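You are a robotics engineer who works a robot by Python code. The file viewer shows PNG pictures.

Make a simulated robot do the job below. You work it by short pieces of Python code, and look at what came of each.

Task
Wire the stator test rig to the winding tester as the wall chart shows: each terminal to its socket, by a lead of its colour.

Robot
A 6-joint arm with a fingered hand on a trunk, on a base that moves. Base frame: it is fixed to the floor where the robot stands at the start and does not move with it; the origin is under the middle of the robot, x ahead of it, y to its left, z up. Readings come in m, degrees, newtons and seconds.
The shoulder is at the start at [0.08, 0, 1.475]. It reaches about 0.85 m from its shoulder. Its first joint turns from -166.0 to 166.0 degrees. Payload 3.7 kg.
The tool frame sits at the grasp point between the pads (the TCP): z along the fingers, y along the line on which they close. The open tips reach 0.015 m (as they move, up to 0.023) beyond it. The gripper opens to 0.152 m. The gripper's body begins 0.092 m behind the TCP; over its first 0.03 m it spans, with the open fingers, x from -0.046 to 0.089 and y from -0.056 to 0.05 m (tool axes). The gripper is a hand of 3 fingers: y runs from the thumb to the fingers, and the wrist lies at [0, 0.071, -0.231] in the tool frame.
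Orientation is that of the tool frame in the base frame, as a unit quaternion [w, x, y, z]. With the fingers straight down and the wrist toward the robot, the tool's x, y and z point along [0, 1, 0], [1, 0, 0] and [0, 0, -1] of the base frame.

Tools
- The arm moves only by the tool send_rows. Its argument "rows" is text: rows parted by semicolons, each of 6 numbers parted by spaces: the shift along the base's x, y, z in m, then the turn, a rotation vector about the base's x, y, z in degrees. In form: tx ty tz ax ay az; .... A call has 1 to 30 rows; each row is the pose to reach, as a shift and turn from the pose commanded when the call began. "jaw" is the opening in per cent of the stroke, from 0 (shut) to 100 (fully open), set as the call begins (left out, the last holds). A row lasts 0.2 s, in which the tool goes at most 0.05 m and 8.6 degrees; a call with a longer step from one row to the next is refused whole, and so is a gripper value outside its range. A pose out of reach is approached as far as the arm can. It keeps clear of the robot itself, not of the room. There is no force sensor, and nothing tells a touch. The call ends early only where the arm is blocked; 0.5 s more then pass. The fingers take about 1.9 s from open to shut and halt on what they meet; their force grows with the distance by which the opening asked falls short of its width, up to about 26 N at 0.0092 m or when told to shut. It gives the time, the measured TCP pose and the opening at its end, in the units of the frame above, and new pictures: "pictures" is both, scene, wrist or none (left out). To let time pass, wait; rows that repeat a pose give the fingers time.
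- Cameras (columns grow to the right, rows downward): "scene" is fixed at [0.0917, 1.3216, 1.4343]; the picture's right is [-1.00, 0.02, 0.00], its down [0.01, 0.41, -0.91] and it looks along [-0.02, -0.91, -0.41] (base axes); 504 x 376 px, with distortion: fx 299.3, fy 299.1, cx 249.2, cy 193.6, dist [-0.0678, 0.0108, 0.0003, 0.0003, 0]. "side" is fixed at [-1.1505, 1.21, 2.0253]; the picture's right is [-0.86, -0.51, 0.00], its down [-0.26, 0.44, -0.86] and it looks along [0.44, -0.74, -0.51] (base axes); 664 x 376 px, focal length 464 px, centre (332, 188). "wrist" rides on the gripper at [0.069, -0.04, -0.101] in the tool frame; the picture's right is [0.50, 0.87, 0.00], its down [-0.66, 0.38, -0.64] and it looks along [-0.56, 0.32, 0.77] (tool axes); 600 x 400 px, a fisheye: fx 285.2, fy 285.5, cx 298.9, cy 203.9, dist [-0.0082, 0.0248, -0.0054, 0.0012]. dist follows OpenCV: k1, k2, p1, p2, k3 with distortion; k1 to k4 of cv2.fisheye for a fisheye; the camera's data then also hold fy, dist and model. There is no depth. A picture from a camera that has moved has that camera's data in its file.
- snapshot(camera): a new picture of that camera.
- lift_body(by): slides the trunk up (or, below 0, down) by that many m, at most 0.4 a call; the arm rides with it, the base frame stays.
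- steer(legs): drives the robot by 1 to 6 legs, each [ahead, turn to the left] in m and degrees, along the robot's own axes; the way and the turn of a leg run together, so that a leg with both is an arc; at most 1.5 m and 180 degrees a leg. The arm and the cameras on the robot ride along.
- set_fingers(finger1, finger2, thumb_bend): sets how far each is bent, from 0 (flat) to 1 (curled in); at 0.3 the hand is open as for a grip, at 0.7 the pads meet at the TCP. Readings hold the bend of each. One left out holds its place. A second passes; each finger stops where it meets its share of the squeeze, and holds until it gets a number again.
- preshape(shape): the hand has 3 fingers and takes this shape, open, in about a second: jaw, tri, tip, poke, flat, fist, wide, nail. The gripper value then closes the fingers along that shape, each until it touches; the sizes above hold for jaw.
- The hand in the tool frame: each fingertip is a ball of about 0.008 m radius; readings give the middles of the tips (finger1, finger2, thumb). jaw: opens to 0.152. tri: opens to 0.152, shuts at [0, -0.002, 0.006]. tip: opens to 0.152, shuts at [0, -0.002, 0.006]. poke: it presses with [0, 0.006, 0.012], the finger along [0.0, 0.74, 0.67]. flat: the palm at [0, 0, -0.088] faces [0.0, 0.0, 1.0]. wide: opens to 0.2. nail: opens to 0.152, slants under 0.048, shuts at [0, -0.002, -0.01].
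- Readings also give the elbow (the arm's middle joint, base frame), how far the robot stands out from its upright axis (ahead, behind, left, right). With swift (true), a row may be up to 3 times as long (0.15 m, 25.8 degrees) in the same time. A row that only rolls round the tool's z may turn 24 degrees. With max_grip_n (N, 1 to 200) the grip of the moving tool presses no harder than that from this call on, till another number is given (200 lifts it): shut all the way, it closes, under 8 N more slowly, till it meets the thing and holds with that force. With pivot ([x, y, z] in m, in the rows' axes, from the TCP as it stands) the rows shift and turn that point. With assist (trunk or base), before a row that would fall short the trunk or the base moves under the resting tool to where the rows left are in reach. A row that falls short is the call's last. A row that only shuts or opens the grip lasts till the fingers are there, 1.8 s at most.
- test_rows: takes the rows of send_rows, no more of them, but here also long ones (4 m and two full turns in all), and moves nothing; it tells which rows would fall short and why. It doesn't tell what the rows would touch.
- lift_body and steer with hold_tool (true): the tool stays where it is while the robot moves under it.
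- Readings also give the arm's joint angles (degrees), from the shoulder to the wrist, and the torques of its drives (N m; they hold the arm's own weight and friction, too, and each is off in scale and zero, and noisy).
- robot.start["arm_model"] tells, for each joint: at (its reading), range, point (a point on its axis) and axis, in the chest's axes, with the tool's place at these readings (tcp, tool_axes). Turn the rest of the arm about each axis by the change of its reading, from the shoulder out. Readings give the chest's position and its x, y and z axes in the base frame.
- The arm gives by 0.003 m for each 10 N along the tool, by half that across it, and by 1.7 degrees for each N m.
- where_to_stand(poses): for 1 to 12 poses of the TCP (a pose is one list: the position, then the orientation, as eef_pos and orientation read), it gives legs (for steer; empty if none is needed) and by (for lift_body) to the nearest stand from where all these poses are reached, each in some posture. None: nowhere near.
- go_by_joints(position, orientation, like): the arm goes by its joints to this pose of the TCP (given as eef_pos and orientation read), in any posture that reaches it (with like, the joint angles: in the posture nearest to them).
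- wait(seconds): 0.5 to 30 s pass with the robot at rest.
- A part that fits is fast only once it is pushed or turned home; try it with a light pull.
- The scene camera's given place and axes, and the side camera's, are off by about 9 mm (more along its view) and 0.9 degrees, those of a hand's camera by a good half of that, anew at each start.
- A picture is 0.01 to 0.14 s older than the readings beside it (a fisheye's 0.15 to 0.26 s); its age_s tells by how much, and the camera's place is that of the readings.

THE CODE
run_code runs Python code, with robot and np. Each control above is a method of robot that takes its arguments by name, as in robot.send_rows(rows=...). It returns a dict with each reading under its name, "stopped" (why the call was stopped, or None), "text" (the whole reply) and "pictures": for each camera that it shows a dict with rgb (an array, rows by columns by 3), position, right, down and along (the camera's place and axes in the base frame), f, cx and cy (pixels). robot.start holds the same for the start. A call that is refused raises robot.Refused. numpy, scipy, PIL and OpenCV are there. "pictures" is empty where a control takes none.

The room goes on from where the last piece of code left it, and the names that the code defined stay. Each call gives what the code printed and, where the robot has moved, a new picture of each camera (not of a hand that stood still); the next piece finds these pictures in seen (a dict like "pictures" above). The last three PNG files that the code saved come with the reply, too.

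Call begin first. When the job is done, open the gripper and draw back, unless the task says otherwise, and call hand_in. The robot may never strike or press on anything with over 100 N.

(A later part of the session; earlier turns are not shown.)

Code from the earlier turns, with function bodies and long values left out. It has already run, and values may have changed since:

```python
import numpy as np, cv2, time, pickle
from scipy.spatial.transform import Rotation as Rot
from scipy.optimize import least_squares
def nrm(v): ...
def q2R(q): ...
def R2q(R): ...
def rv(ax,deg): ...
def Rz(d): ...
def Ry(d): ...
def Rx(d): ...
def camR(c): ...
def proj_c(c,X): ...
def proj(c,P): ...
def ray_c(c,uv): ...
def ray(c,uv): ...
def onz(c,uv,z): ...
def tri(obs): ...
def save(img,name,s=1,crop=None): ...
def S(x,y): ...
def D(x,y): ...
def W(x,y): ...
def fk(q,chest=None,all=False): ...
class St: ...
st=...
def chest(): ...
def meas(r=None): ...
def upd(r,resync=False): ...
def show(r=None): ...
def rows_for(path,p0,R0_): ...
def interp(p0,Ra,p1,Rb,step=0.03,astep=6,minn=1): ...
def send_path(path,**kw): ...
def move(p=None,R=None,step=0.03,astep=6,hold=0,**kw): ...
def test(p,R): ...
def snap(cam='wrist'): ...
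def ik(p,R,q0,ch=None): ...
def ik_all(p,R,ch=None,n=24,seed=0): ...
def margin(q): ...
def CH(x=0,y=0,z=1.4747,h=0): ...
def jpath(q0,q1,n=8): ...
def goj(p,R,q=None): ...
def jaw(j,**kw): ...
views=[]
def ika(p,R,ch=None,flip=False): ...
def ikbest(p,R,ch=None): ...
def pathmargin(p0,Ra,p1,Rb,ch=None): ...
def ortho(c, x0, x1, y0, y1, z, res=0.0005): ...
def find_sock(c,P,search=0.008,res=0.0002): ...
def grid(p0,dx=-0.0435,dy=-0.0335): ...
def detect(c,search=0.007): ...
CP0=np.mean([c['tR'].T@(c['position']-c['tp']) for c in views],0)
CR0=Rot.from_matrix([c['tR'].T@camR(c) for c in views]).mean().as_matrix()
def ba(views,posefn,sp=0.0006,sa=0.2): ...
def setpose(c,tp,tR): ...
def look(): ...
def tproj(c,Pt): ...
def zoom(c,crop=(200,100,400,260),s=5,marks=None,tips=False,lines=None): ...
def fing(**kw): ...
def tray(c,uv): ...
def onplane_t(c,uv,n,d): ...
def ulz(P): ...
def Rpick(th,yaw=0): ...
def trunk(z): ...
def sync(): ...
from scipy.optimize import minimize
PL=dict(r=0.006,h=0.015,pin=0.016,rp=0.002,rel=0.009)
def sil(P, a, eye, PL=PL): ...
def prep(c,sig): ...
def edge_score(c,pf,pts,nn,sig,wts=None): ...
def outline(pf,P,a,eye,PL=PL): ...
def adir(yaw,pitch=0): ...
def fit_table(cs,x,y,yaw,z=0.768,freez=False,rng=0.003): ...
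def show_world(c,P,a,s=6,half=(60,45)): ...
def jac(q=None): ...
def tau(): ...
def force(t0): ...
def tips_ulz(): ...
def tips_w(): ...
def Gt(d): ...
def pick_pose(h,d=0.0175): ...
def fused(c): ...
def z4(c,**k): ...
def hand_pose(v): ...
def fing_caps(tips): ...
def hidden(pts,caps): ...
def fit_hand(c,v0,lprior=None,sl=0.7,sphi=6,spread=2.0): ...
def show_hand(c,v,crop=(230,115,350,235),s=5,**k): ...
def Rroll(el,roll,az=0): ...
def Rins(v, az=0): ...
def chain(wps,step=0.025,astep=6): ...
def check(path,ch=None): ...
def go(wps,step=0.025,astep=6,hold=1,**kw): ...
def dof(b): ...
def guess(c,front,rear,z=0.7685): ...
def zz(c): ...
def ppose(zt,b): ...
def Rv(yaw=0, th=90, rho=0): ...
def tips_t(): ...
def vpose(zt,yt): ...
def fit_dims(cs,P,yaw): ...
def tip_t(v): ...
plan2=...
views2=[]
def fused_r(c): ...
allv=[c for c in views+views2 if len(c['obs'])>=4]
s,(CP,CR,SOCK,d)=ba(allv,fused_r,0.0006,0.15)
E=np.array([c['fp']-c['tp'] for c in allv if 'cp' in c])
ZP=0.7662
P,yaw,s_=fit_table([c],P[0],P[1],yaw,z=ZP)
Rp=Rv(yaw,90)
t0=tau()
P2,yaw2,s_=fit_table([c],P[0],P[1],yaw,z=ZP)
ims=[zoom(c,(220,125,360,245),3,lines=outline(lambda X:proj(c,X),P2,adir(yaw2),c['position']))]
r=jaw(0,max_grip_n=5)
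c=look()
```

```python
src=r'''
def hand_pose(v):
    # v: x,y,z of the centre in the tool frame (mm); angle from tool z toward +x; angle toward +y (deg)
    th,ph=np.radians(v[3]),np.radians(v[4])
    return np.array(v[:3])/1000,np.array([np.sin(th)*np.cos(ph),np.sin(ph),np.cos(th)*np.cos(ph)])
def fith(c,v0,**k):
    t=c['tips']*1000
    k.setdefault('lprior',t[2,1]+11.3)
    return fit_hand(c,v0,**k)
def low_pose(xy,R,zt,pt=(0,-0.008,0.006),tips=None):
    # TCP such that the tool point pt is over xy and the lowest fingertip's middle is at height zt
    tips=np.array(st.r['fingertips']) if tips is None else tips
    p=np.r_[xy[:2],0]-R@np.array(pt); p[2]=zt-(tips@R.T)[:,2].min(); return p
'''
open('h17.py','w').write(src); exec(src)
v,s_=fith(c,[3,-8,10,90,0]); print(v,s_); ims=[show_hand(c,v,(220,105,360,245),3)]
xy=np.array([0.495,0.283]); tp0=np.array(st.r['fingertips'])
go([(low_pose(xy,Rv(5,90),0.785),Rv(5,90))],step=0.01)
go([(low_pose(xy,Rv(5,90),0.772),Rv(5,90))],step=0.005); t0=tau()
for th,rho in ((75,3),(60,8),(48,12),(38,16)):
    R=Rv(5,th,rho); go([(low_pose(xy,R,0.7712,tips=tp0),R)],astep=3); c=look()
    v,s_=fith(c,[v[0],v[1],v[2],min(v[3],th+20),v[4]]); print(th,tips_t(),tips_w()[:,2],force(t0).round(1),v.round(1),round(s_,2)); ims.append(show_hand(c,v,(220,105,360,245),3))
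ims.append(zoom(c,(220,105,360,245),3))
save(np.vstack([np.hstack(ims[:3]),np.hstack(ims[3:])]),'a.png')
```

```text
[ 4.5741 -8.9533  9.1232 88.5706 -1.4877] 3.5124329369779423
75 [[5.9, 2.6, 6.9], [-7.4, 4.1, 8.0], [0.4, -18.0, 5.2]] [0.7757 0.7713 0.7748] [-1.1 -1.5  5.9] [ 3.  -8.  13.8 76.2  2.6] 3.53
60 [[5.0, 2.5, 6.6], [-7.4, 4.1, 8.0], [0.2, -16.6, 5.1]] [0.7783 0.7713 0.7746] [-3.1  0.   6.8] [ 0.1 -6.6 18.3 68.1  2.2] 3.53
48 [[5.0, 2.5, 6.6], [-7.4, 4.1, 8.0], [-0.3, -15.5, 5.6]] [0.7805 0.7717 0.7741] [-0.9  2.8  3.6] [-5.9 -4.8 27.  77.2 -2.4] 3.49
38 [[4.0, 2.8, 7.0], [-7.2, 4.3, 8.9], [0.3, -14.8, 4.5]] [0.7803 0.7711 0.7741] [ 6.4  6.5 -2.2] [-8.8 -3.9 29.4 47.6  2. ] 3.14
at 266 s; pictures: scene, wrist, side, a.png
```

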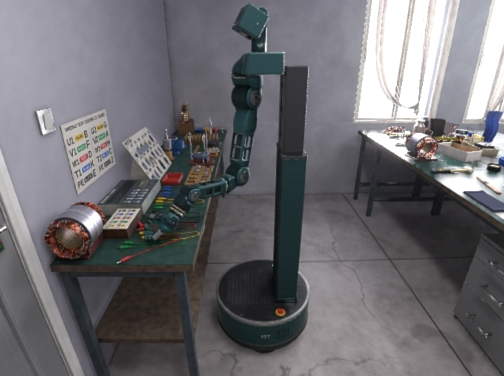

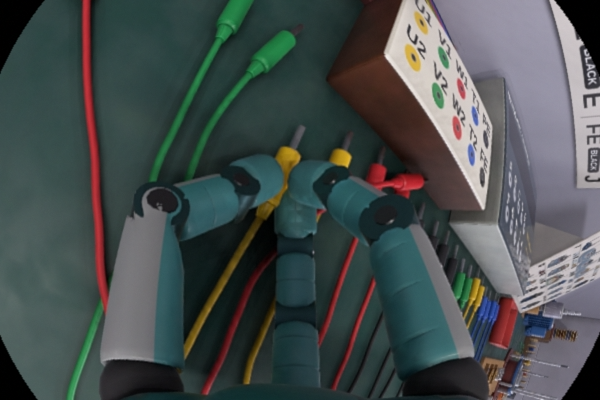

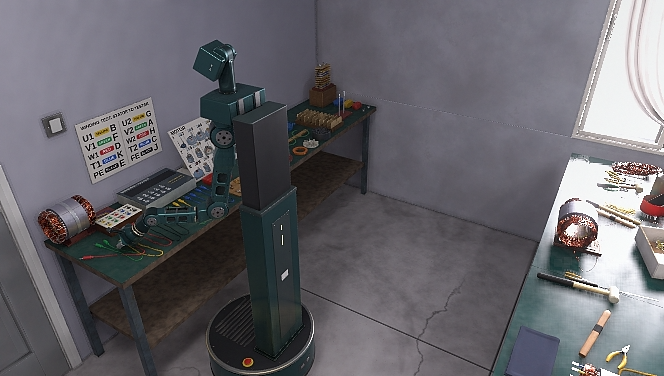

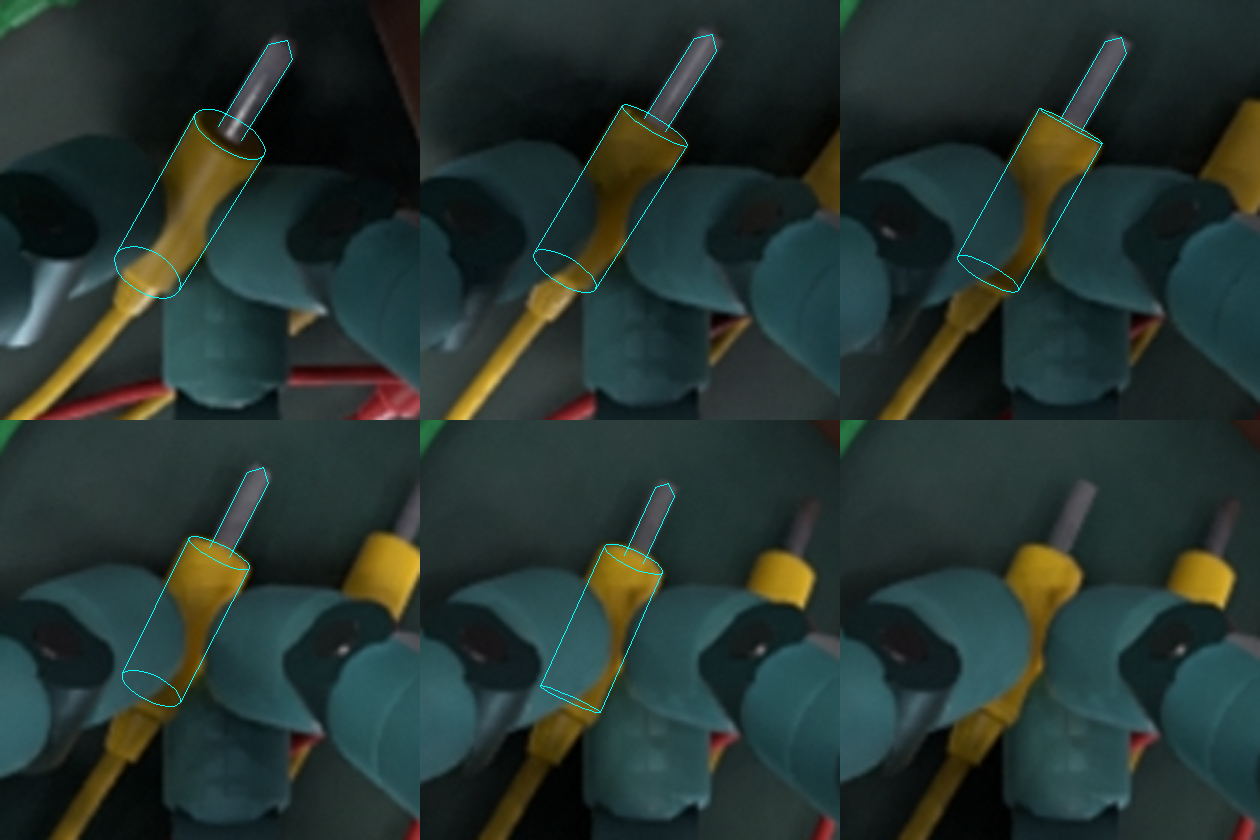

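```python
src=r'''
def sil2(P,a,eye):
    pts,nn,tag=sil(P,a,eye); s=nrm(np.cross(a,P-eye)); h=PL['h']; ex=[];en=[]
    for sg in (1,-1):
        for t,r in ((0.002,0.0038),(0.004,0.0035),(0.006,0.0031),(0.008,0.0027)):
            ex.append(P-a*(h+t)+sg*s*r); en.append(sg*s)
    return np.vstack([pts,ex]),np.vstack([nn,en]),np.r_[tag,[5]*8]
def tipdist(v,tips):
    P,a=hand_pose(v); d=tips-P; s=d@a
    return np.linalg.norm(d-s[:,None]*a,axis=1)*1000,s*1000
def fit3(c,v0,spread=2.0,rho=11.6,wt=0.012):
    pf=lambda X:tproj(c,X); caps=fing_caps(c['tips']); S=np.array([1,1,1,3,3.])
    def mk(v):
        P,a=hand_pose(v); pts,nn,tag=sil2(P,a,CP); return (~hidden(pts,caps))*np.array([1,1.3,1.3,2,2.0,0.6])[tag]
    def sc(x,sig,w):
        v=x*S; P,a=hand_pose(v); pts,nn,tag=sil2(P,a,CP)
        if len(pts)!=len(w): w=mk(v)
        d,s=tipdist(v,c['tips'])
        return -edge_score(c,pf,pts,nn,sig,w).sum()/max(w.sum(),35)+wt*((d-rho)**2).sum()
    rng=np.random.default_rng(0); v0=np.array(v0,float); w=mk(v0)
    X=[v0/S]+[v0/S+rng.normal(size=5)*[1,0.6,1,1.3,0.8]*spread for _ in range(500)]
    X=sorted(X,key=lambda x:sc(x,1.2,w))[:4]; best=None
    for x in X:
        for sig in (1.1,0.6):
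            w=mk(x*S)
            s=minimize(sc,x,args=(sig,w),method='Nelder-Mead',options=dict(initial_simplex=np.vstack([x,x+np.eye(5)*0.5]),xatol=0.03,fatol=5e-4,maxfev=500)); x=s.x
        if best is None or s.fun<best[0]: best=(s.fun,x*S)
    return best[1],-best[0]
def rep(c,v,s_=0):
    d,s=tipdist(v,c['tips']); print('v',np.round(v,1),'score %.2f'%s_,'dist',d.round(1),'s',s.round(1),'tip',(tip_t(v)*1000).round(1))
CROP=(220,105,360,245)
'''
open('h18.py','w').write(src); exec(src)
move(st.p+[0,0,0.015],step=0.005,hold=1); c=look(); print(tips_t())
v,s_=fit3(c,[1,-5,10,45,5],spread=3); rep(c,v,s_); ims=[show_hand(c,v,CROP,3)]
for F in (10,18,26):
    jaw(0,max_grip_n=F); upd(robot.wait(seconds=2)); c=look(); print(F,tips_t(),st.r['bend'])
    v,s_=fit3(c,v); rep(c,v,s_); ims.append(show_hand(c,v,CROP,3))
save(np.vstack([np.hstack(ims[:2]),np.hstack(ims[2:])]),'a.png')
```

```text
[[5.4, 4.1, 6.1], [-7.1, 3.8, 8.1], [-0.3, -9.8, 8.0]]
v [ 0.5  2.9 19.5  9.2 24.8] score 1.72 dist [9.4 8.3 6.8] s [-10.8 -11.  -15.8] tip [ 5.1 16.1 47.8]
10 [[6.5, 2.9, 6.8], [-6.0, 4.5, 7.4], [0.0, -7.2, 5.7]] [0.7, 0.7, 0.7]
v [-2.5  2.7 22.7 20.4 35.3] score 2.00 dist [15.7 10.7  8.3] s [ -9.4 -11.6 -18. ] tip [ 6.4 20.9 46.8]
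18 [[5.4, 3.1, 6.9], [-6.1, 3.6, 7.9], [0.4, -7.2, 5.6]] [0.71, 0.7, 0.71]
v [-1.8  7.8 30.8  8.  41.8] score 2.25 dist [15.6 12.4  7.7] s [-20.1 -20.2 -28.4] tip [ 1.5 28.8 54.1]
26 [[5.6, 2.7, 6.1], [-5.2, 2.9, 6.9], [0.3, -5.6, 5.4]] [0.71, 0.7, 0.71]
v [-1.9  8.7 32.   4.6 40.9] score 2.27 dist [15.3 12.3  7.7] s [-23.  -22.9 -29.3] tip [ 0.1 29.3 55.8]
at 275 s; pictures: scene, wrist, side, a.png
```

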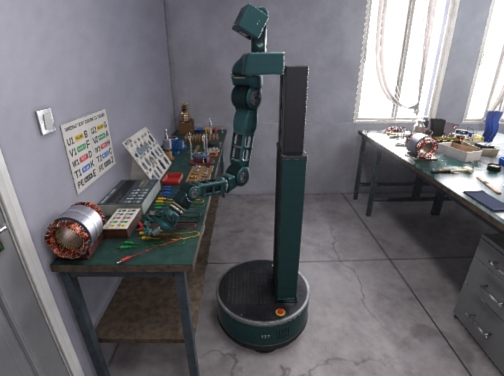

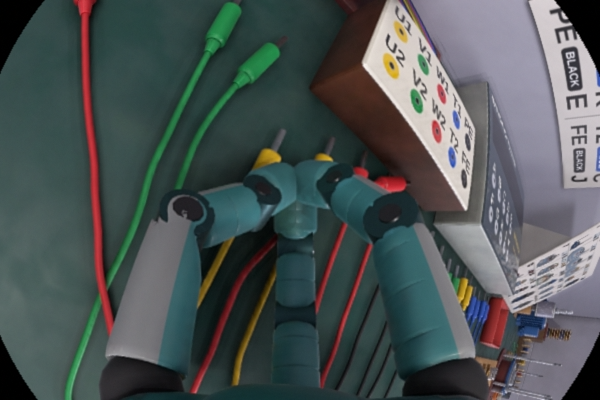

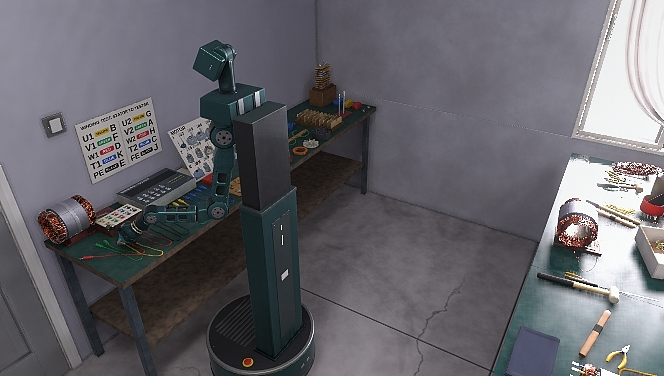

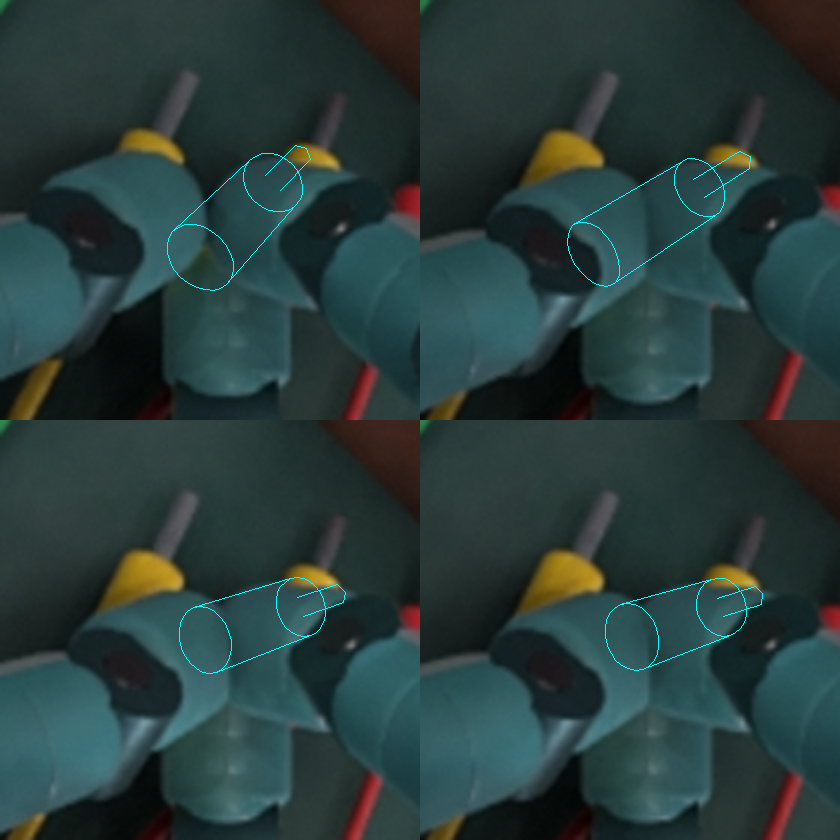

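```python
src=r'''
def base(): return np.array(st.r['robot x, y, heading'])
def shift_base(y,x=0.0):
    b=base(); dy=y-b[1]; dx=x-b[0]; s=1 if dy>0 else -1
    h=np.degrees(np.arctan2(s*dy,s*dx))   # always turn left, drive forward or back
    r=robot.steer(legs=[[0,float(h-b[2])],[float(s*np.hypot(dx,dy)),0],[0,float(-h)]]); upd(r,resync=True)
    print('base',base(),st.r['chest position'])
'''
open('h19.py','w').write(src); exec(src)
go([(st.p+[0,0,0.05],None)],jaw=40,max_grip_n=10)
go([([0.52,0.15,0.90],Rroll(40,0))]); upd(robot.lift_body(by=0.12),resync=True); print(st.r['stands out'])
shift_base(0.14); show()
```

```text
[0.558, 0.268, 0.304, 0.304]
base [-0.0042  0.1388 -0.5   ] [-0.0011, 0.1364, 1.3995]
t 288.0 p [0.5187 0.2811 1.0188] z [ 0.766 -0.007 -0.643] y [ 0.313 -0.87   0.382] w 0.0588 q [-17.2, 5.7, 0.0, 121.4, 24.8, -91.4, 70.6] bend [0.54, 0.54, 0.55]
at 288 s; pictures: scene, wrist, side
```

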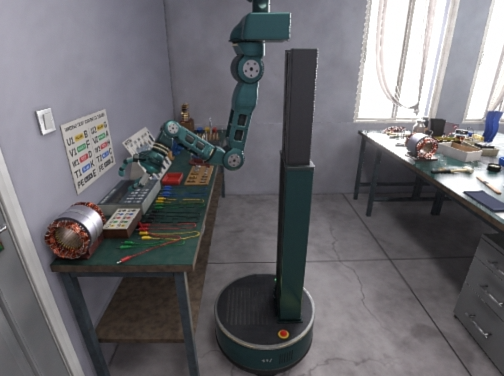

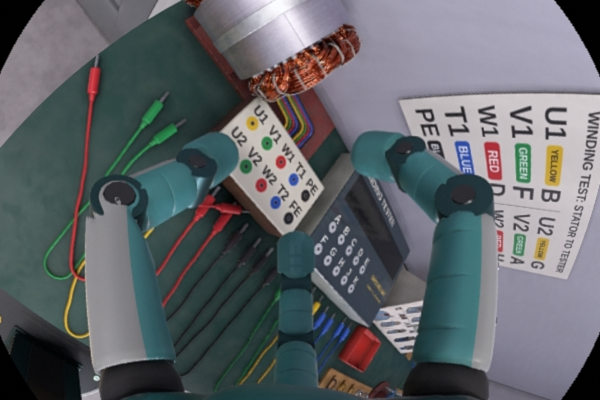

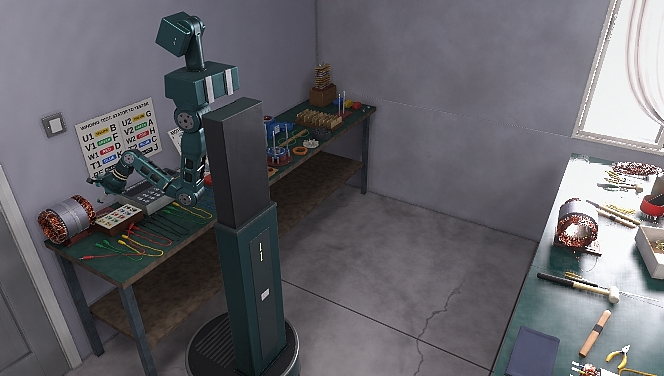

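```python
src=r'''
def pnp(c,search=0.006,use=None,apply=True,verbose=True):
    p0,R0_=c['fp'].copy(),c['fR'].copy()
    for it,srch in enumerate((search,0.002)):
        obs=detect(c,srch)
        if use is not None: obs={k:v for k,v in obs.items() if k in use}
        ns=list(obs)
        if len(ns)<2:
            setpose(c,p0,R0_)
            if verbose: print('pnp: too few',ns)
            return None
        X=np.array([SOCK[n] for n in ns]); U=np.array([obs[n] for n in ns])
        def f(d):
            tp=p0+d[:3]; tR=Rot.from_rotvec(d[3:]).as_matrix()@R0_
            return np.r_[((proj_c(c,(X-(tp+tR@CP))@(tR@CR))-U)/0.25).ravel(),d[:3]/0.002,d[3:]/np.radians(0.25)]
        s=least_squares(f,np.zeros(6),loss='cauchy',x_scale=0.001); d=s.x
        setpose(c,p0+d[:3],Rot.from_rotvec(d[3:]).as_matrix()@R0_)
    e=np.linalg.norm(s.fun[:-6].reshape(-1,2),axis=1)*0.25
    c['obs']=obs
    if verbose: print('pnp n=%d med %.2f px max %.1f; true-cmd'%(len(ns),np.median(e),e.max()),((c['fp']-c['cp'])*1000).round(1),np.degrees(Rot.from_matrix(c['fR']@c['cR'].T).as_rotvec()).round(2))
    if not apply: setpose(c,p0,R0_)
    return d
'''
open('h20.py','w').write(src); exec(src)
upd(robot.lift_body(by=-0.10),resync=True)
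go([([0.58,0.2,0.88],Rroll(50,0))],hold=2); c=look(); pnp(c)
go([([0.58,0.22,0.88],Rv(-20,70))],hold=2); c=look(); pnp(c)
print([(z,[round(ikbest([0.53,0.425,0.772],Rv(yw,90),CH(y=0.137,z=z))[1]) for yw in (0,20,40,70)]) for z in (1.2,1.25,1.3)])
go([([0.52,0.41,0.83],Rv(20,75))],jaw=70); c=look()
P,yaw,s_=fit_table([c],0.535,0.429,39,z=ZP,rng=0.006); print(P,yaw,s_)
save(zoom(c,(120,40,480,320),3,lines=outline(lambda X:proj(c,X),P,adir(yaw),c['position'])),'a.png')
```

```text
pnp n=18 med 0.02 px max 0.2; true-cmd [-0.3  1.  -1.1] [-0.14 -0.18  0.17]
pnp n=16 med 0.01 px max 0.1; true-cmd [ 0.6  1.6 -0.1] [0.05 0.13 0.31]
[(1.2, [27, 18, 11, -99]), (1.25, [35, 26, 22, -99]), (1.3, [44, 26, -99, -99])]
[0.5368 0.4272 0.7662] 45.03884892560956 3.503072641951658
at 297 s; pictures: scene, wrist, side, a.png
```

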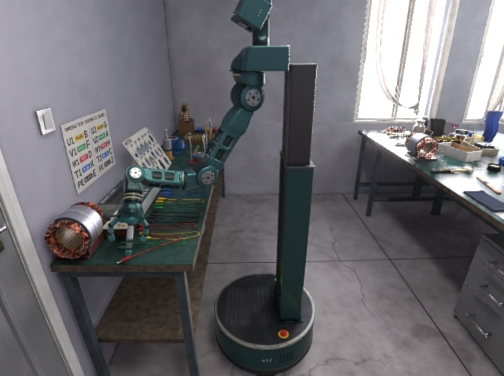

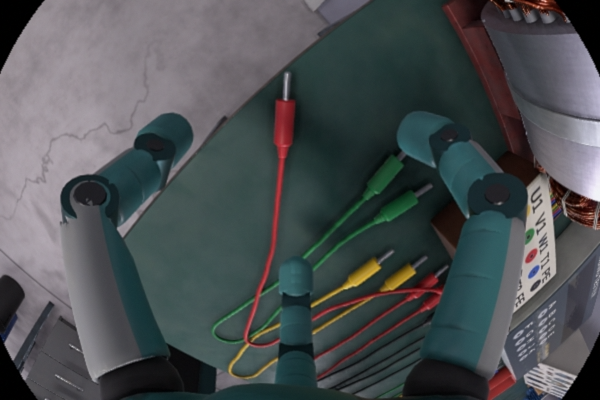

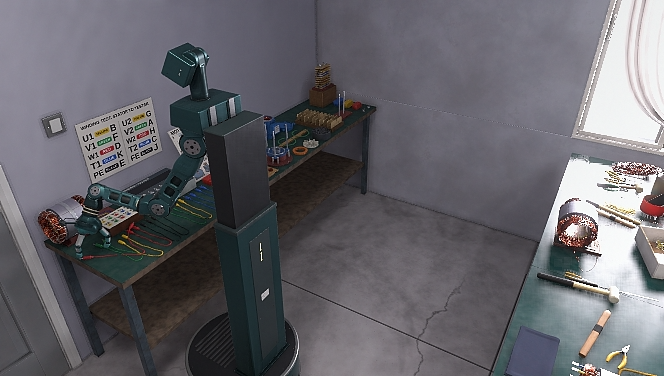

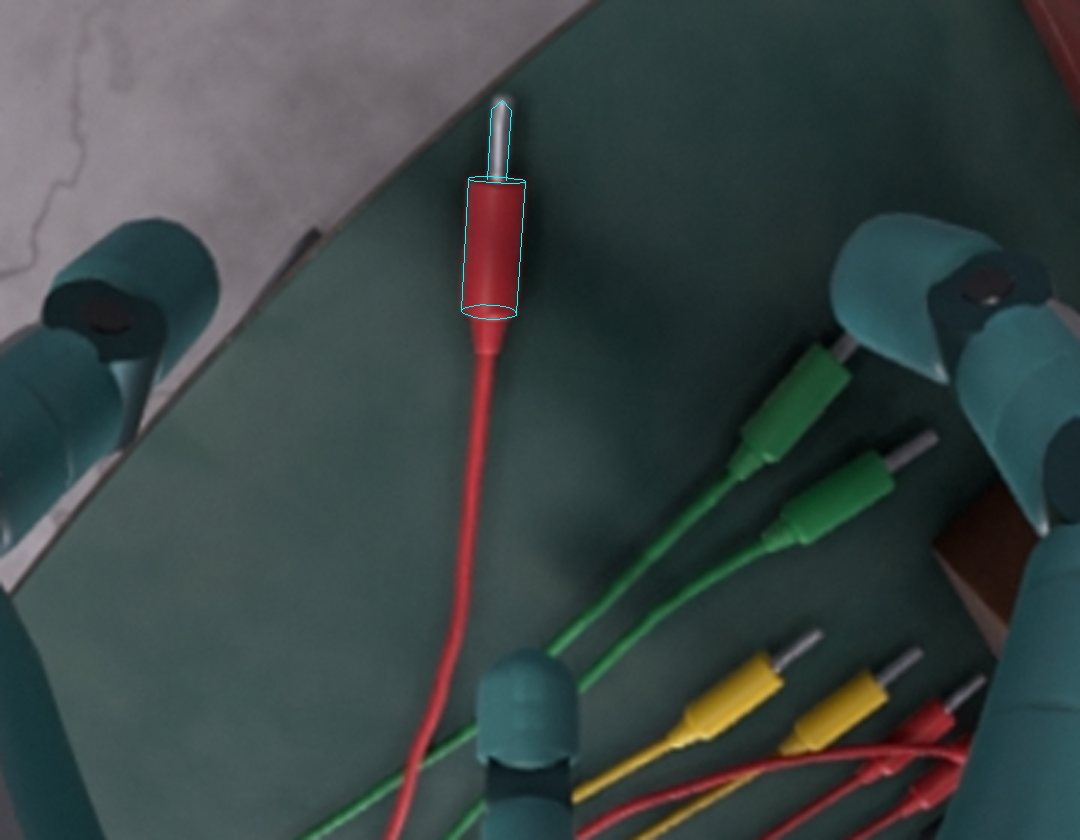

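```python
trunk(1.24)
upd(robot.preshape(shape='nail')); jaw(22,max_grip_n=5); upd(robot.wait(seconds=1)); print(tips_t())
Rp=Rv(yaw,90); g=P.copy()
def npose(zt,yt,xt=0): return np.array([g[0],g[1],zt])-Rp@np.array([xt,yt,-0.0108])
go([(npose(0.80,-0.007),Rp)]); move(npose(0.777,-0.007),step=0.008,hold=1); t0=tau()
c=look(); P2,yaw2,s_=fit_table([c],P[0],P[1],yaw,z=ZP); print(P2,yaw2,s_,'tool',c['fR'].T@(P2-c['fp']))
CN=(200,135,390,275)
ims=[zoom(c,CN,3,lines=outline(lambda X:proj(c,X),P2,adir(yaw2),c['position']))]
for zt in (0.773,0.771,0.770,0.769,0.768,0.767,0.766):
    move(npose(zt,-0.007),hold=1); F=force(t0); print(zt,tips_t(),tips_w()[:,2],F.round(1))
    if F[2]>5: break
c=look(); ims.append(zoom(c,CN,3))
save(np.hstack(ims),'a.png')
```

```text
[[21.3, 12.2, -10.4], [-21.3, 11.7, -10.1], [-0.2, -26.2, -9.9]]
Traceback (most recent call last):
  File "code44", line 6, in <module>
    go([(npose(0.80,-0.007),Rp)]); move(npose(0.777,-0.007),step=0.008,hold=1); t0=tau()
    ~~^^^^^^^^^^^^^^^^^^^^^^^^^^^
RuntimeError: path margin -99 jump 14
at 303 s; pictures: scene, wrist, side
```

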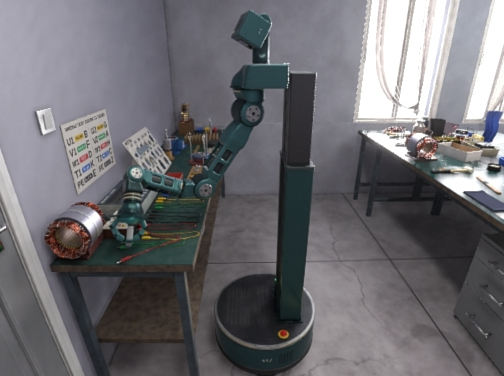

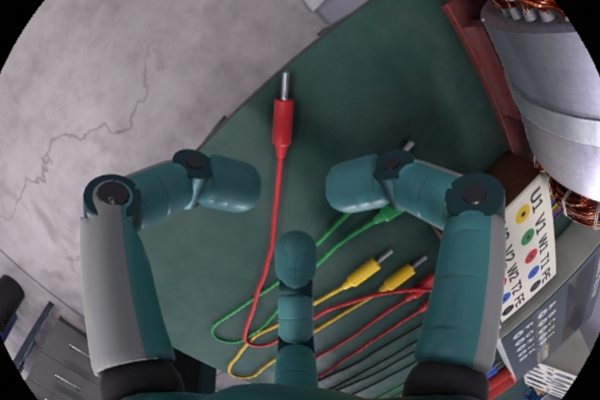

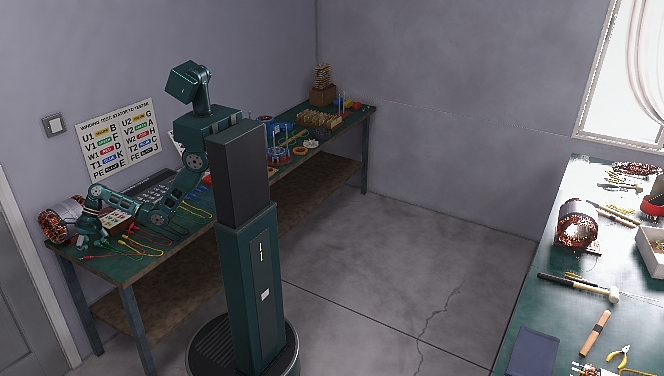

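```python
cp_,cR_=chest()
print([(z,round(ikbest(npose(0.80,-0.007),Rp,(np.r_[cp_[:2],z],cR_))[1]),round(ikbest(npose(0.766,-0.007),Rp,(np.r_[cp_[:2],z],cR_))[1])) for z in (1.14,1.17,1.2,1.22)])
trunk(1.19)
go([(npose(0.80,-0.007),Rp)],astep=3); move(npose(0.777,-0.007),step=0.008,hold=1); t0=tau()
c=look(); P2,yaw2,s_=fit_table([c],P[0],P[1],yaw,z=ZP); print(P2,yaw2,s_,'tool',c['fR'].T@(P2-c['fp']))
CN=(200,135,390,275)
ims=[zoom(c,CN,3,lines=outline(lambda X:proj(c,X),P2,adir(yaw2),c['position']))]
for zt in (0.773,0.771,0.770,0.769,0.768,0.767,0.766):
    move(npose(zt,-0.007),hold=1); F=force(t0); print(zt,tips_t(),tips_w()[:,2],F.round(1))
    if F[2]>5: break
c=look(); ims.append(zoom(c,CN,3))
save(np.hstack(ims),'a.png')
```

```text
[(1.14, 0, 5), (1.17, 4, 10), (1.2, 9, 18), (1.22, 14, -99)]
[0.5377 0.4317 0.7662] 44.49556632717991 2.741998701384571 tool [ 0.0033 -0.0104  0.0003]
0.773 [[21.3, 12.2, -10.4], [-21.3, 11.7, -10.1], [-0.7, -25.6, -10.3]] [0.772  0.7714 0.7716] [-0.8  0.  -1.4]
0.771 [[21.3, 12.2, -10.4], [-21.3, 11.7, -10.1], [-0.7, -25.6, -10.3]] [0.7717 0.7711 0.7713] [-0.7 -0.1 -0.3]
0.77 [[21.3, 12.2, -10.4], [-21.3, 11.7, -10.1], [-0.7, -25.6, -10.3]] [0.7688 0.7682 0.7684] [-0.8  0.1 -1. ]
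0.769 [[21.3, 12.2, -10.4], [-21.3, 11.7, -10.1], [-0.7, -25.6, -10.3]] [0.7684 0.7679 0.7679] [-1.5 -0.1  0.7]
0.768 [[21.3, 12.2, -10.4], [-22.4, 12.2, -10.1], [-0.7, -25.6, -10.3]] [0.77   0.7692 0.7694] [-1.   0.   1.1]
0.767 [[21.6, 13.4, -9.8], [-22.6, 13.6, -10.0], [-0.7, -25.6, -10.3]] [0.7695 0.7693 0.7698] [-0.6  1.6  3.9]
0.766 [[21.6, 13.4, -9.8], [-22.6, 13.6, -10.0], [-0.7, -25.6, -10.3]] [0.7694 0.7693 0.7696] [-1.3  1.9  4.7]
at 312 s; pictures: scene, wrist, side, a.png
```

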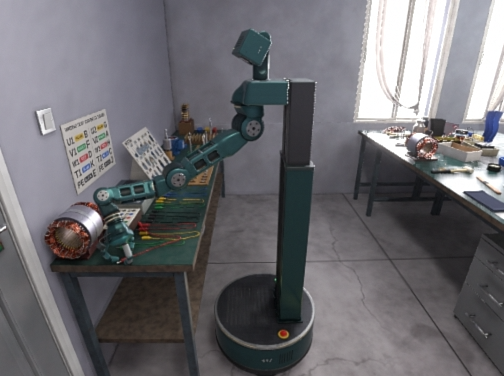

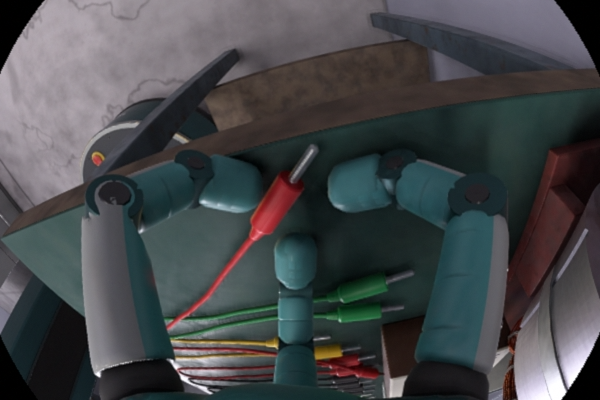

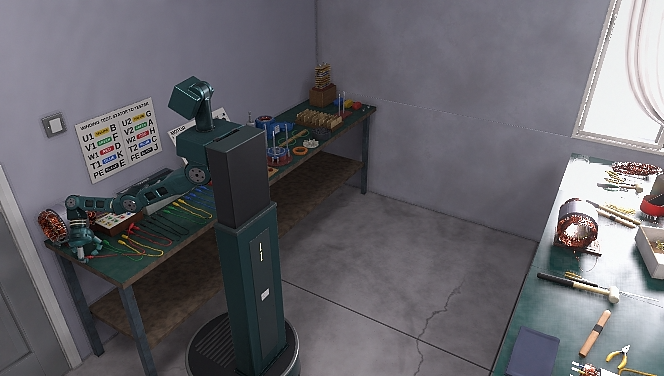

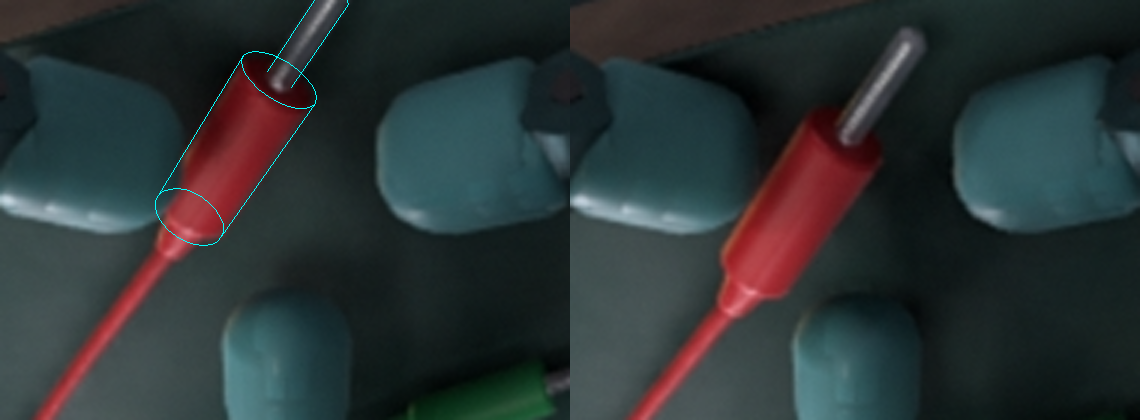

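```python
move(npose(0.768,-0.007),hold=1)
c=look(); P2,yaw2,s_=fit_table([c],P2[0],P2[1],yaw,z=ZP); print(P2,yaw2,s_,'tool',c['fR'].T@(P2-c['fp']))
ims=[]
jaw(0,max_grip_n=5); upd(robot.wait(seconds=1)); print(tips_t(),tips_w()[:,2],force(t0).round(1)); c=look(); ims.append(zoom(c,CN,3))
move(st.p+[0,0,0.005],step=0.002,hold=1); print(tips_t()); c=look(); ims.append(zoom(c,CN,3))
move(st.p+[0,0,0.010],step=0.004,hold=1); print(tips_t()); c=look(); ims.append(zoom(c,CN,3))
upd(robot.wait(seconds=2)); print(tips_t()); c=look(); ims.append(zoom(c,CN,3))
save(np.vstack([np.hstack(ims[:2]),np.hstack(ims[2:])]),'a.png')
```

```text
[0.5357 0.4281 0.7662] 44.45543524352826 3.1079472525532967 tool [-0.0003 -0.0089 -0.008 ]
[[12.3, 7.0, -11.8], [-11.4, 5.3, -11.7], [0.2, -17.2, -9.2]] [0.7687 0.7684 0.766 ] [-0.9  0.3  1.8]
[[12.2, 7.2, -11.5], [-10.5, 6.2, -10.8], [0.2, -17.2, -9.2]]
[[13.1, 6.8, -10.4], [-11.6, 5.6, -10.6], [0.2, -17.2, -9.2]]
[[13.1, 7.2, -11.1], [-11.6, 5.6, -10.6], [0.2, -17.2, -9.2]]
at 319 s; pictures: scene, wrist, side, a.png
```

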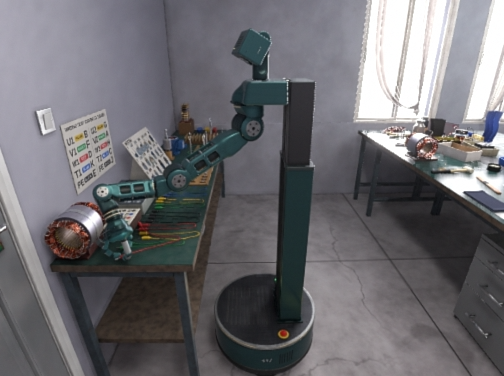

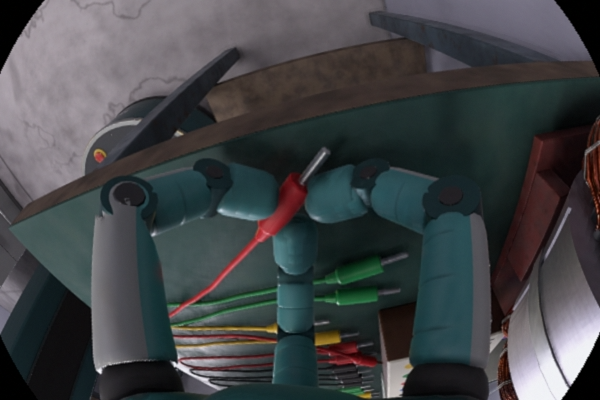

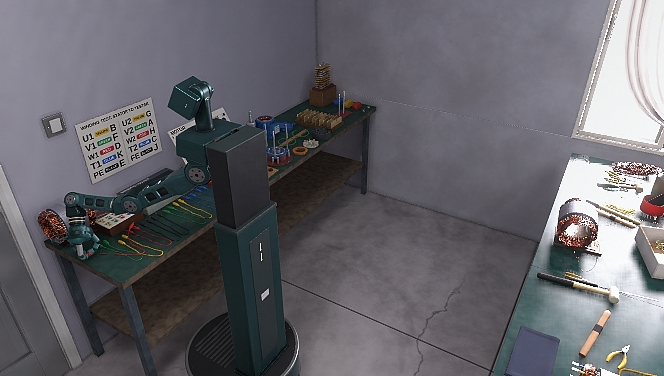

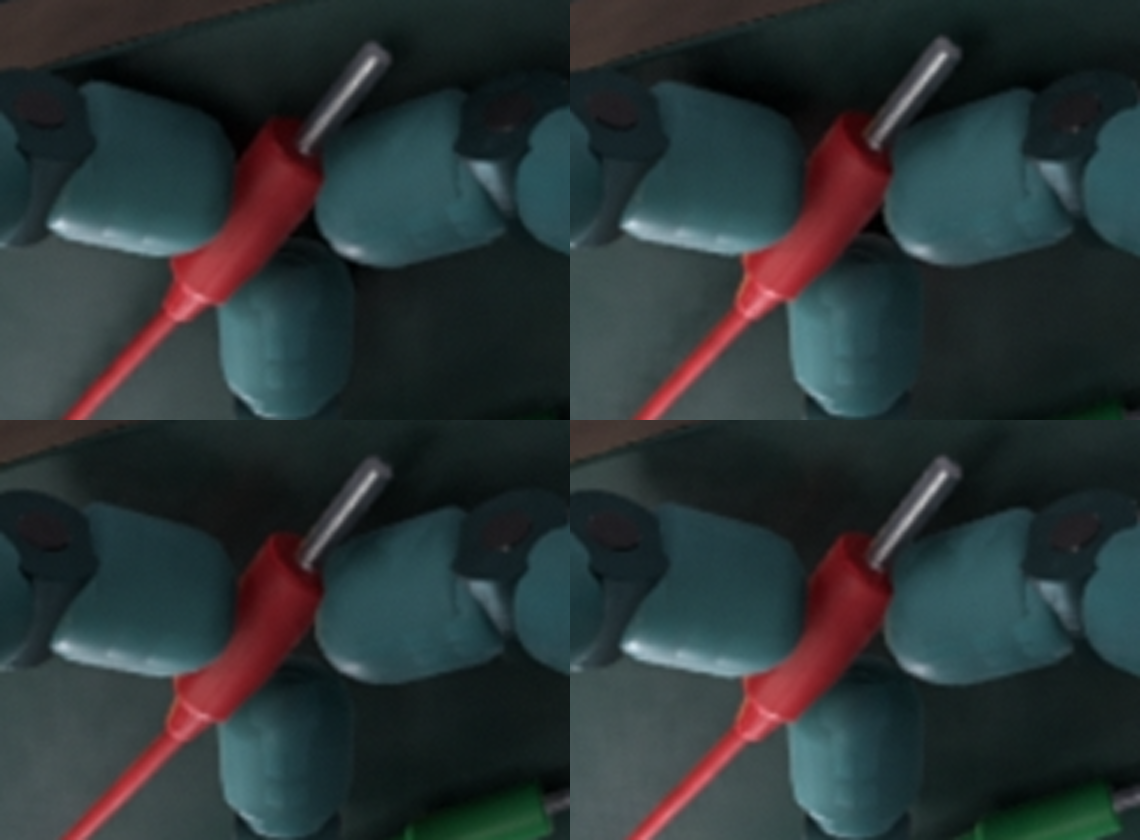

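```python
src=r'''
def fing_caps(tips):
    caps=[]
    for t in tips:
        rad=nrm([t[0],t[1],0])
        if t[2]<-0.004: j=t+rad*0.023+[0,0,-0.004]; k=j+rad*0.025+[0,0,-0.025]
        else: j=t+rad*0.011+[0,0,-0.022]; k=j+rad*0.022+[0,0,-0.027]
        caps+= [(t,j,0.0098),(j,k,0.0115)]
    return caps
'''
open('h21.py','w').write(src); exec(src)
v,s_=fit3(c,[0,-6,-8,90,0],wt=0.003); rep(c,v,s_); ims=[show_hand(c,v,CN,3)]
go([(st.p+[-0.03,-0.025,0.0],Rv(25,90))],step=0.008,astep=3)
for F in (10,18,26):
    jaw(0,max_grip_n=F); upd(robot.wait(seconds=2)); c=look(); print(F,tips_t())
    v,s_=fit3(c,v,wt=0.003); rep(c,v,s_); ims.append(show_hand(c,v,CN,3))
save(np.vstack([np.hstack(ims[:2]),np.hstack(ims[2:])]),'a.png')
```

```text
v [ 1.4 -5.3 -8.3 84.9  3.6] score 2.94 dist [12.4 11.8 11.8] s [ 12.2 -12.5  -2. ] tip [32.7 -3.3 -5.5]
10 [[11.4, 5.6, -11.2], [-8.7, 4.8, -11.2], [-0.2, -17.3, -11.4]]
v [ 0.  -5.  -6.3 82.9  4.5] score 2.89 dist [11.6 11.2 13.2] s [11.5 -8.4 -1.8] tip [31.2 -2.5 -2.4]
18 [[9.1, 4.7, -11.4], [-8.3, 4.9, -10.6], [0.5, -16.3, -11.1]]
v [-2.6 -4.7 -3.5 85.1  2.7] score 2.71 dist [12.5 11.9 14.1] s [11.5 -5.8  1.9] tip [28.7 -3.2 -0.8]
26 [[7.9, 5.2, -12.8], [-6.4, 4.0, -11.1], [-0.1, -16.7, -10.0]]
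v [-1.2 -5.6 -4.3 79.9  2.9] score 2.75 dist [14.4 11.4 12.5] s [ 8.  -5.8 -0.4] tip [29.7 -4.   1.2]
at 329 s; pictures: scene, wrist, side, a.png
```

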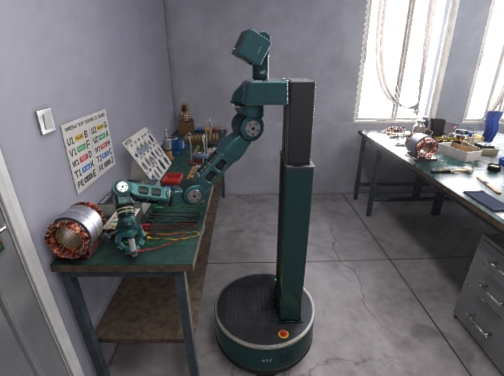

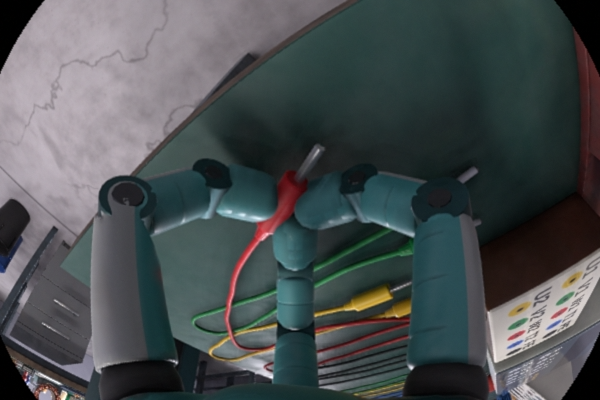

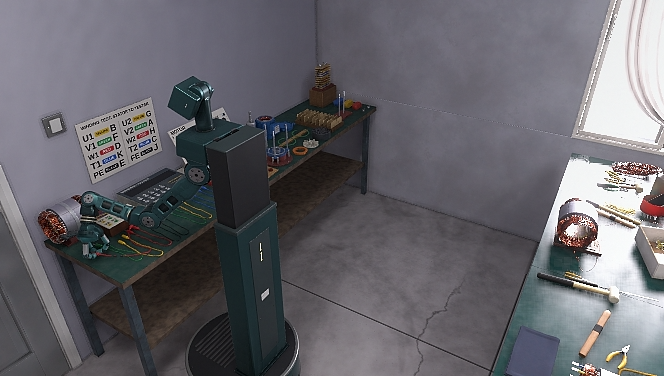

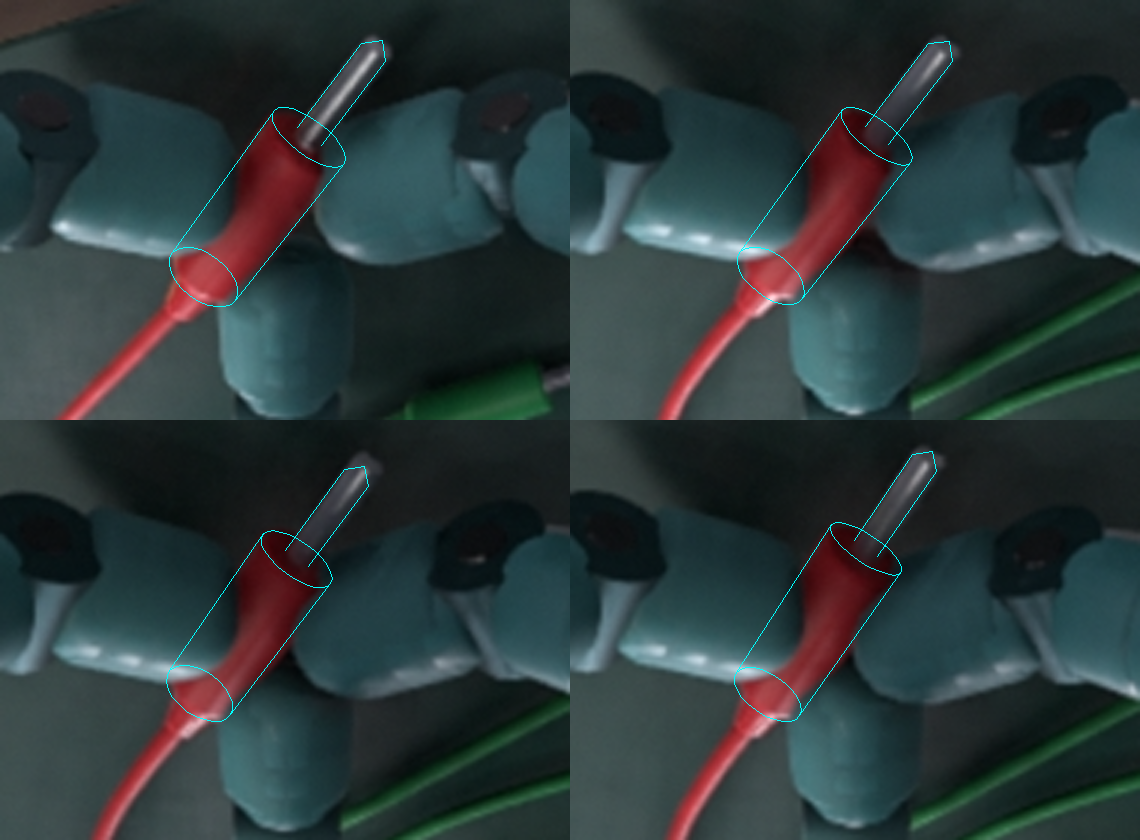

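```python
zs=np.arange(1.1,1.48,0.05)
def best(p,R,xb=0):
    m=[ikbest(p,R,CH(x=xb,z=z)) for z in zs]; i=int(np.argmax([x[1] for x in m]))
    ok=[z for z,x in zip(zs,m) if x[1]>8]
    return '%3d %.2f-%.2f q7%4d'%(m[i][1],ok[0],ok[-1],m[i][0][6]) if ok else '      --          '
ys=(-0.35,-0.25,-0.15,-0.05,0.05,0.15,0.25)
print(' '*14,' | '.join('%18.2f'%y for y in ys))
for nm,x,z,R in [('pick180',0.525,0.776,Rv(180,90)),('pick-120',0.525,0.776,Rv(-120,90)),('pick0',0.525,0.776,Rv(0,90))]+[('ins el%d'%e,0.59,0.84,Rv(0,e)) for e in (0,20,45,70,90)]+[('back el%d'%e,0.64,0.835,Rv(0,e)) for e in (45,70,90)]:
    print('%-14s'%nm,' | '.join(best([x,y,z],R) for y in ys))
```

```text
-0.35 |              -0.25 |              -0.15 |              -0.05 |               0.05 |               0.15 |               0.25
pick180         42 1.10-1.30 q7-117 |  39 1.15-1.35 q7 -98 |  35 1.20-1.40 q7 -93 |  35 1.25-1.40 q7 -74 |  21 1.30-1.40 q7 -73 |  23 1.30-1.35 q7 -57 |   8 1.25-1.25 q7 -57
pick-120         9 1.35-1.35 q7 162 |       --           |  22 1.35-1.45 q7-149 |  41 1.10-1.45 q7-129 |  48 1.15-1.45 q7-123 |  47 1.15-1.40 q7-116 |  39 1.10-1.35 q7-100
pick0                --           |   8 1.25-1.25 q7  57 |  23 1.30-1.35 q7  57 |  21 1.30-1.40 q7  73 |  35 1.25-1.40 q7  74 |  35 1.20-1.40 q7  94 |  38 1.15-1.35 q7  98
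ins el0         18 1.10-1.15 q7  -9 |  26 1.10-1.25 q7  -5 |  36 1.10-1.30 q7   1 |  51 1.10-1.35 q7   3 |  62 1.10-1.35 q7 -10 |  57 1.10-1.35 q7 -17 |  60 1.10-1.25 q7  18
ins el20        19 1.10-1.20 q7   8 |  29 1.10-1.30 q7   0 |  40 1.10-1.40 q7  -1 |  53 1.10-1.40 q7   5 |  67 1.10-1.40 q7  10 |  69 1.10-1.40 q7  14 |  68 1.10-1.40 q7  62
ins el45        19 1.20-1.25 q7  22 |  28 1.20-1.35 q7  21 |  38 1.15-1.40 q7  25 |  47 1.10-1.45 q7  36 |  59 1.10-1.45 q7  48 |  69 1.10-1.45 q7  60 |  71 1.10-1.45 q7  86
ins el70             --           |  15 1.30-1.30 q7  49 |  31 1.30-1.40 q7  47 |  33 1.25-1.45 q7  49 |  43 1.20-1.45 q7  62 |  49 1.15-1.45 q7  82 |  51 1.10-1.40 q7  98
ins el90             --           |       --           |  14 1.30-1.30 q7  68 |  21 1.30-1.35 q7  75 |  25 1.25-1.35 q7  86 |  33 1.20-1.35 q7  94 |  36 1.10-1.30 q7 105
back el45       17 1.10-1.15 q7  32 |  30 1.10-1.30 q7  25 |  38 1.10-1.40 q7  31 |  47 1.10-1.40 q7  31 |  55 1.10-1.45 q7  54 |  66 1.10-1.45 q7  65 |  68 1.10-1.40 q7  86
back el70            --           |  13 1.20-1.20 q7  55 |  23 1.20-1.30 q7  58 |  33 1.20-1.40 q7  64 |  38 1.15-1.40 q7  74 |  47 1.10-1.40 q7  83 |  49 1.10-1.35 q7  97
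back el90            --           |       --           |       --           |  18 1.20-1.25 q7  79 |  19 1.20-1.25 q7  91 |  28 1.10-1.25 q7  97 |  26 1.10-1.20 q7 111
at 329 s; pictures: none, as the robot has not moved
```

```python
def chz(z): 
    cp_,cR_=chest(); return (np.r_[cp_[:2],z],cR_)
for ps in (20,30,40):
    print(ps,[(z,round(ikbest([0.505,0.40,0.776],Rv(180+ps,90),chz(z))[1]),round(ikbest([0.505,0.40,0.83],Rv(180+ps,90),chz(z))[1])) for z in (1.2,1.25,1.3,1.35)])
p=st.p.copy(); p[2]=0.7695-0.0108
go([(p+[0,0,0.006],Rv(30,90)),(p+[0,0,0.001],None)],step=0.004,astep=3)
jaw(22,max_grip_n=8); move(st.p+[0,0,0.06],step=0.01); upd(robot.preshape(shape='tip')); jaw(50)
c=look(); P,yaw,s_=fit_table([c],0.505,0.405,30,z=ZP,rng=0.0075); print(P,yaw,s_)
save(zoom(c,(120,40,480,320),2,lines=outline(lambda X:proj(c,X),P,adir(yaw),c['position'])),'a.png')
```

```text
20 [(1.2, 2, -5), (1.25, 10, 1), (1.3, 21, 9), (1.35, -99, 20)]
30 [(1.2, 6, -1), (1.25, 14, 5), (1.3, 23, 13), (1.35, -99, 22)]
40 [(1.2, 10, 4), (1.25, 18, 10), (1.3, 27, 17), (1.35, 22, 26)]
[0.5093 0.4027 0.7662] 29.124555851657718 3.3832786739240452
at 336 s; pictures: scene, wrist, side, a.png
```

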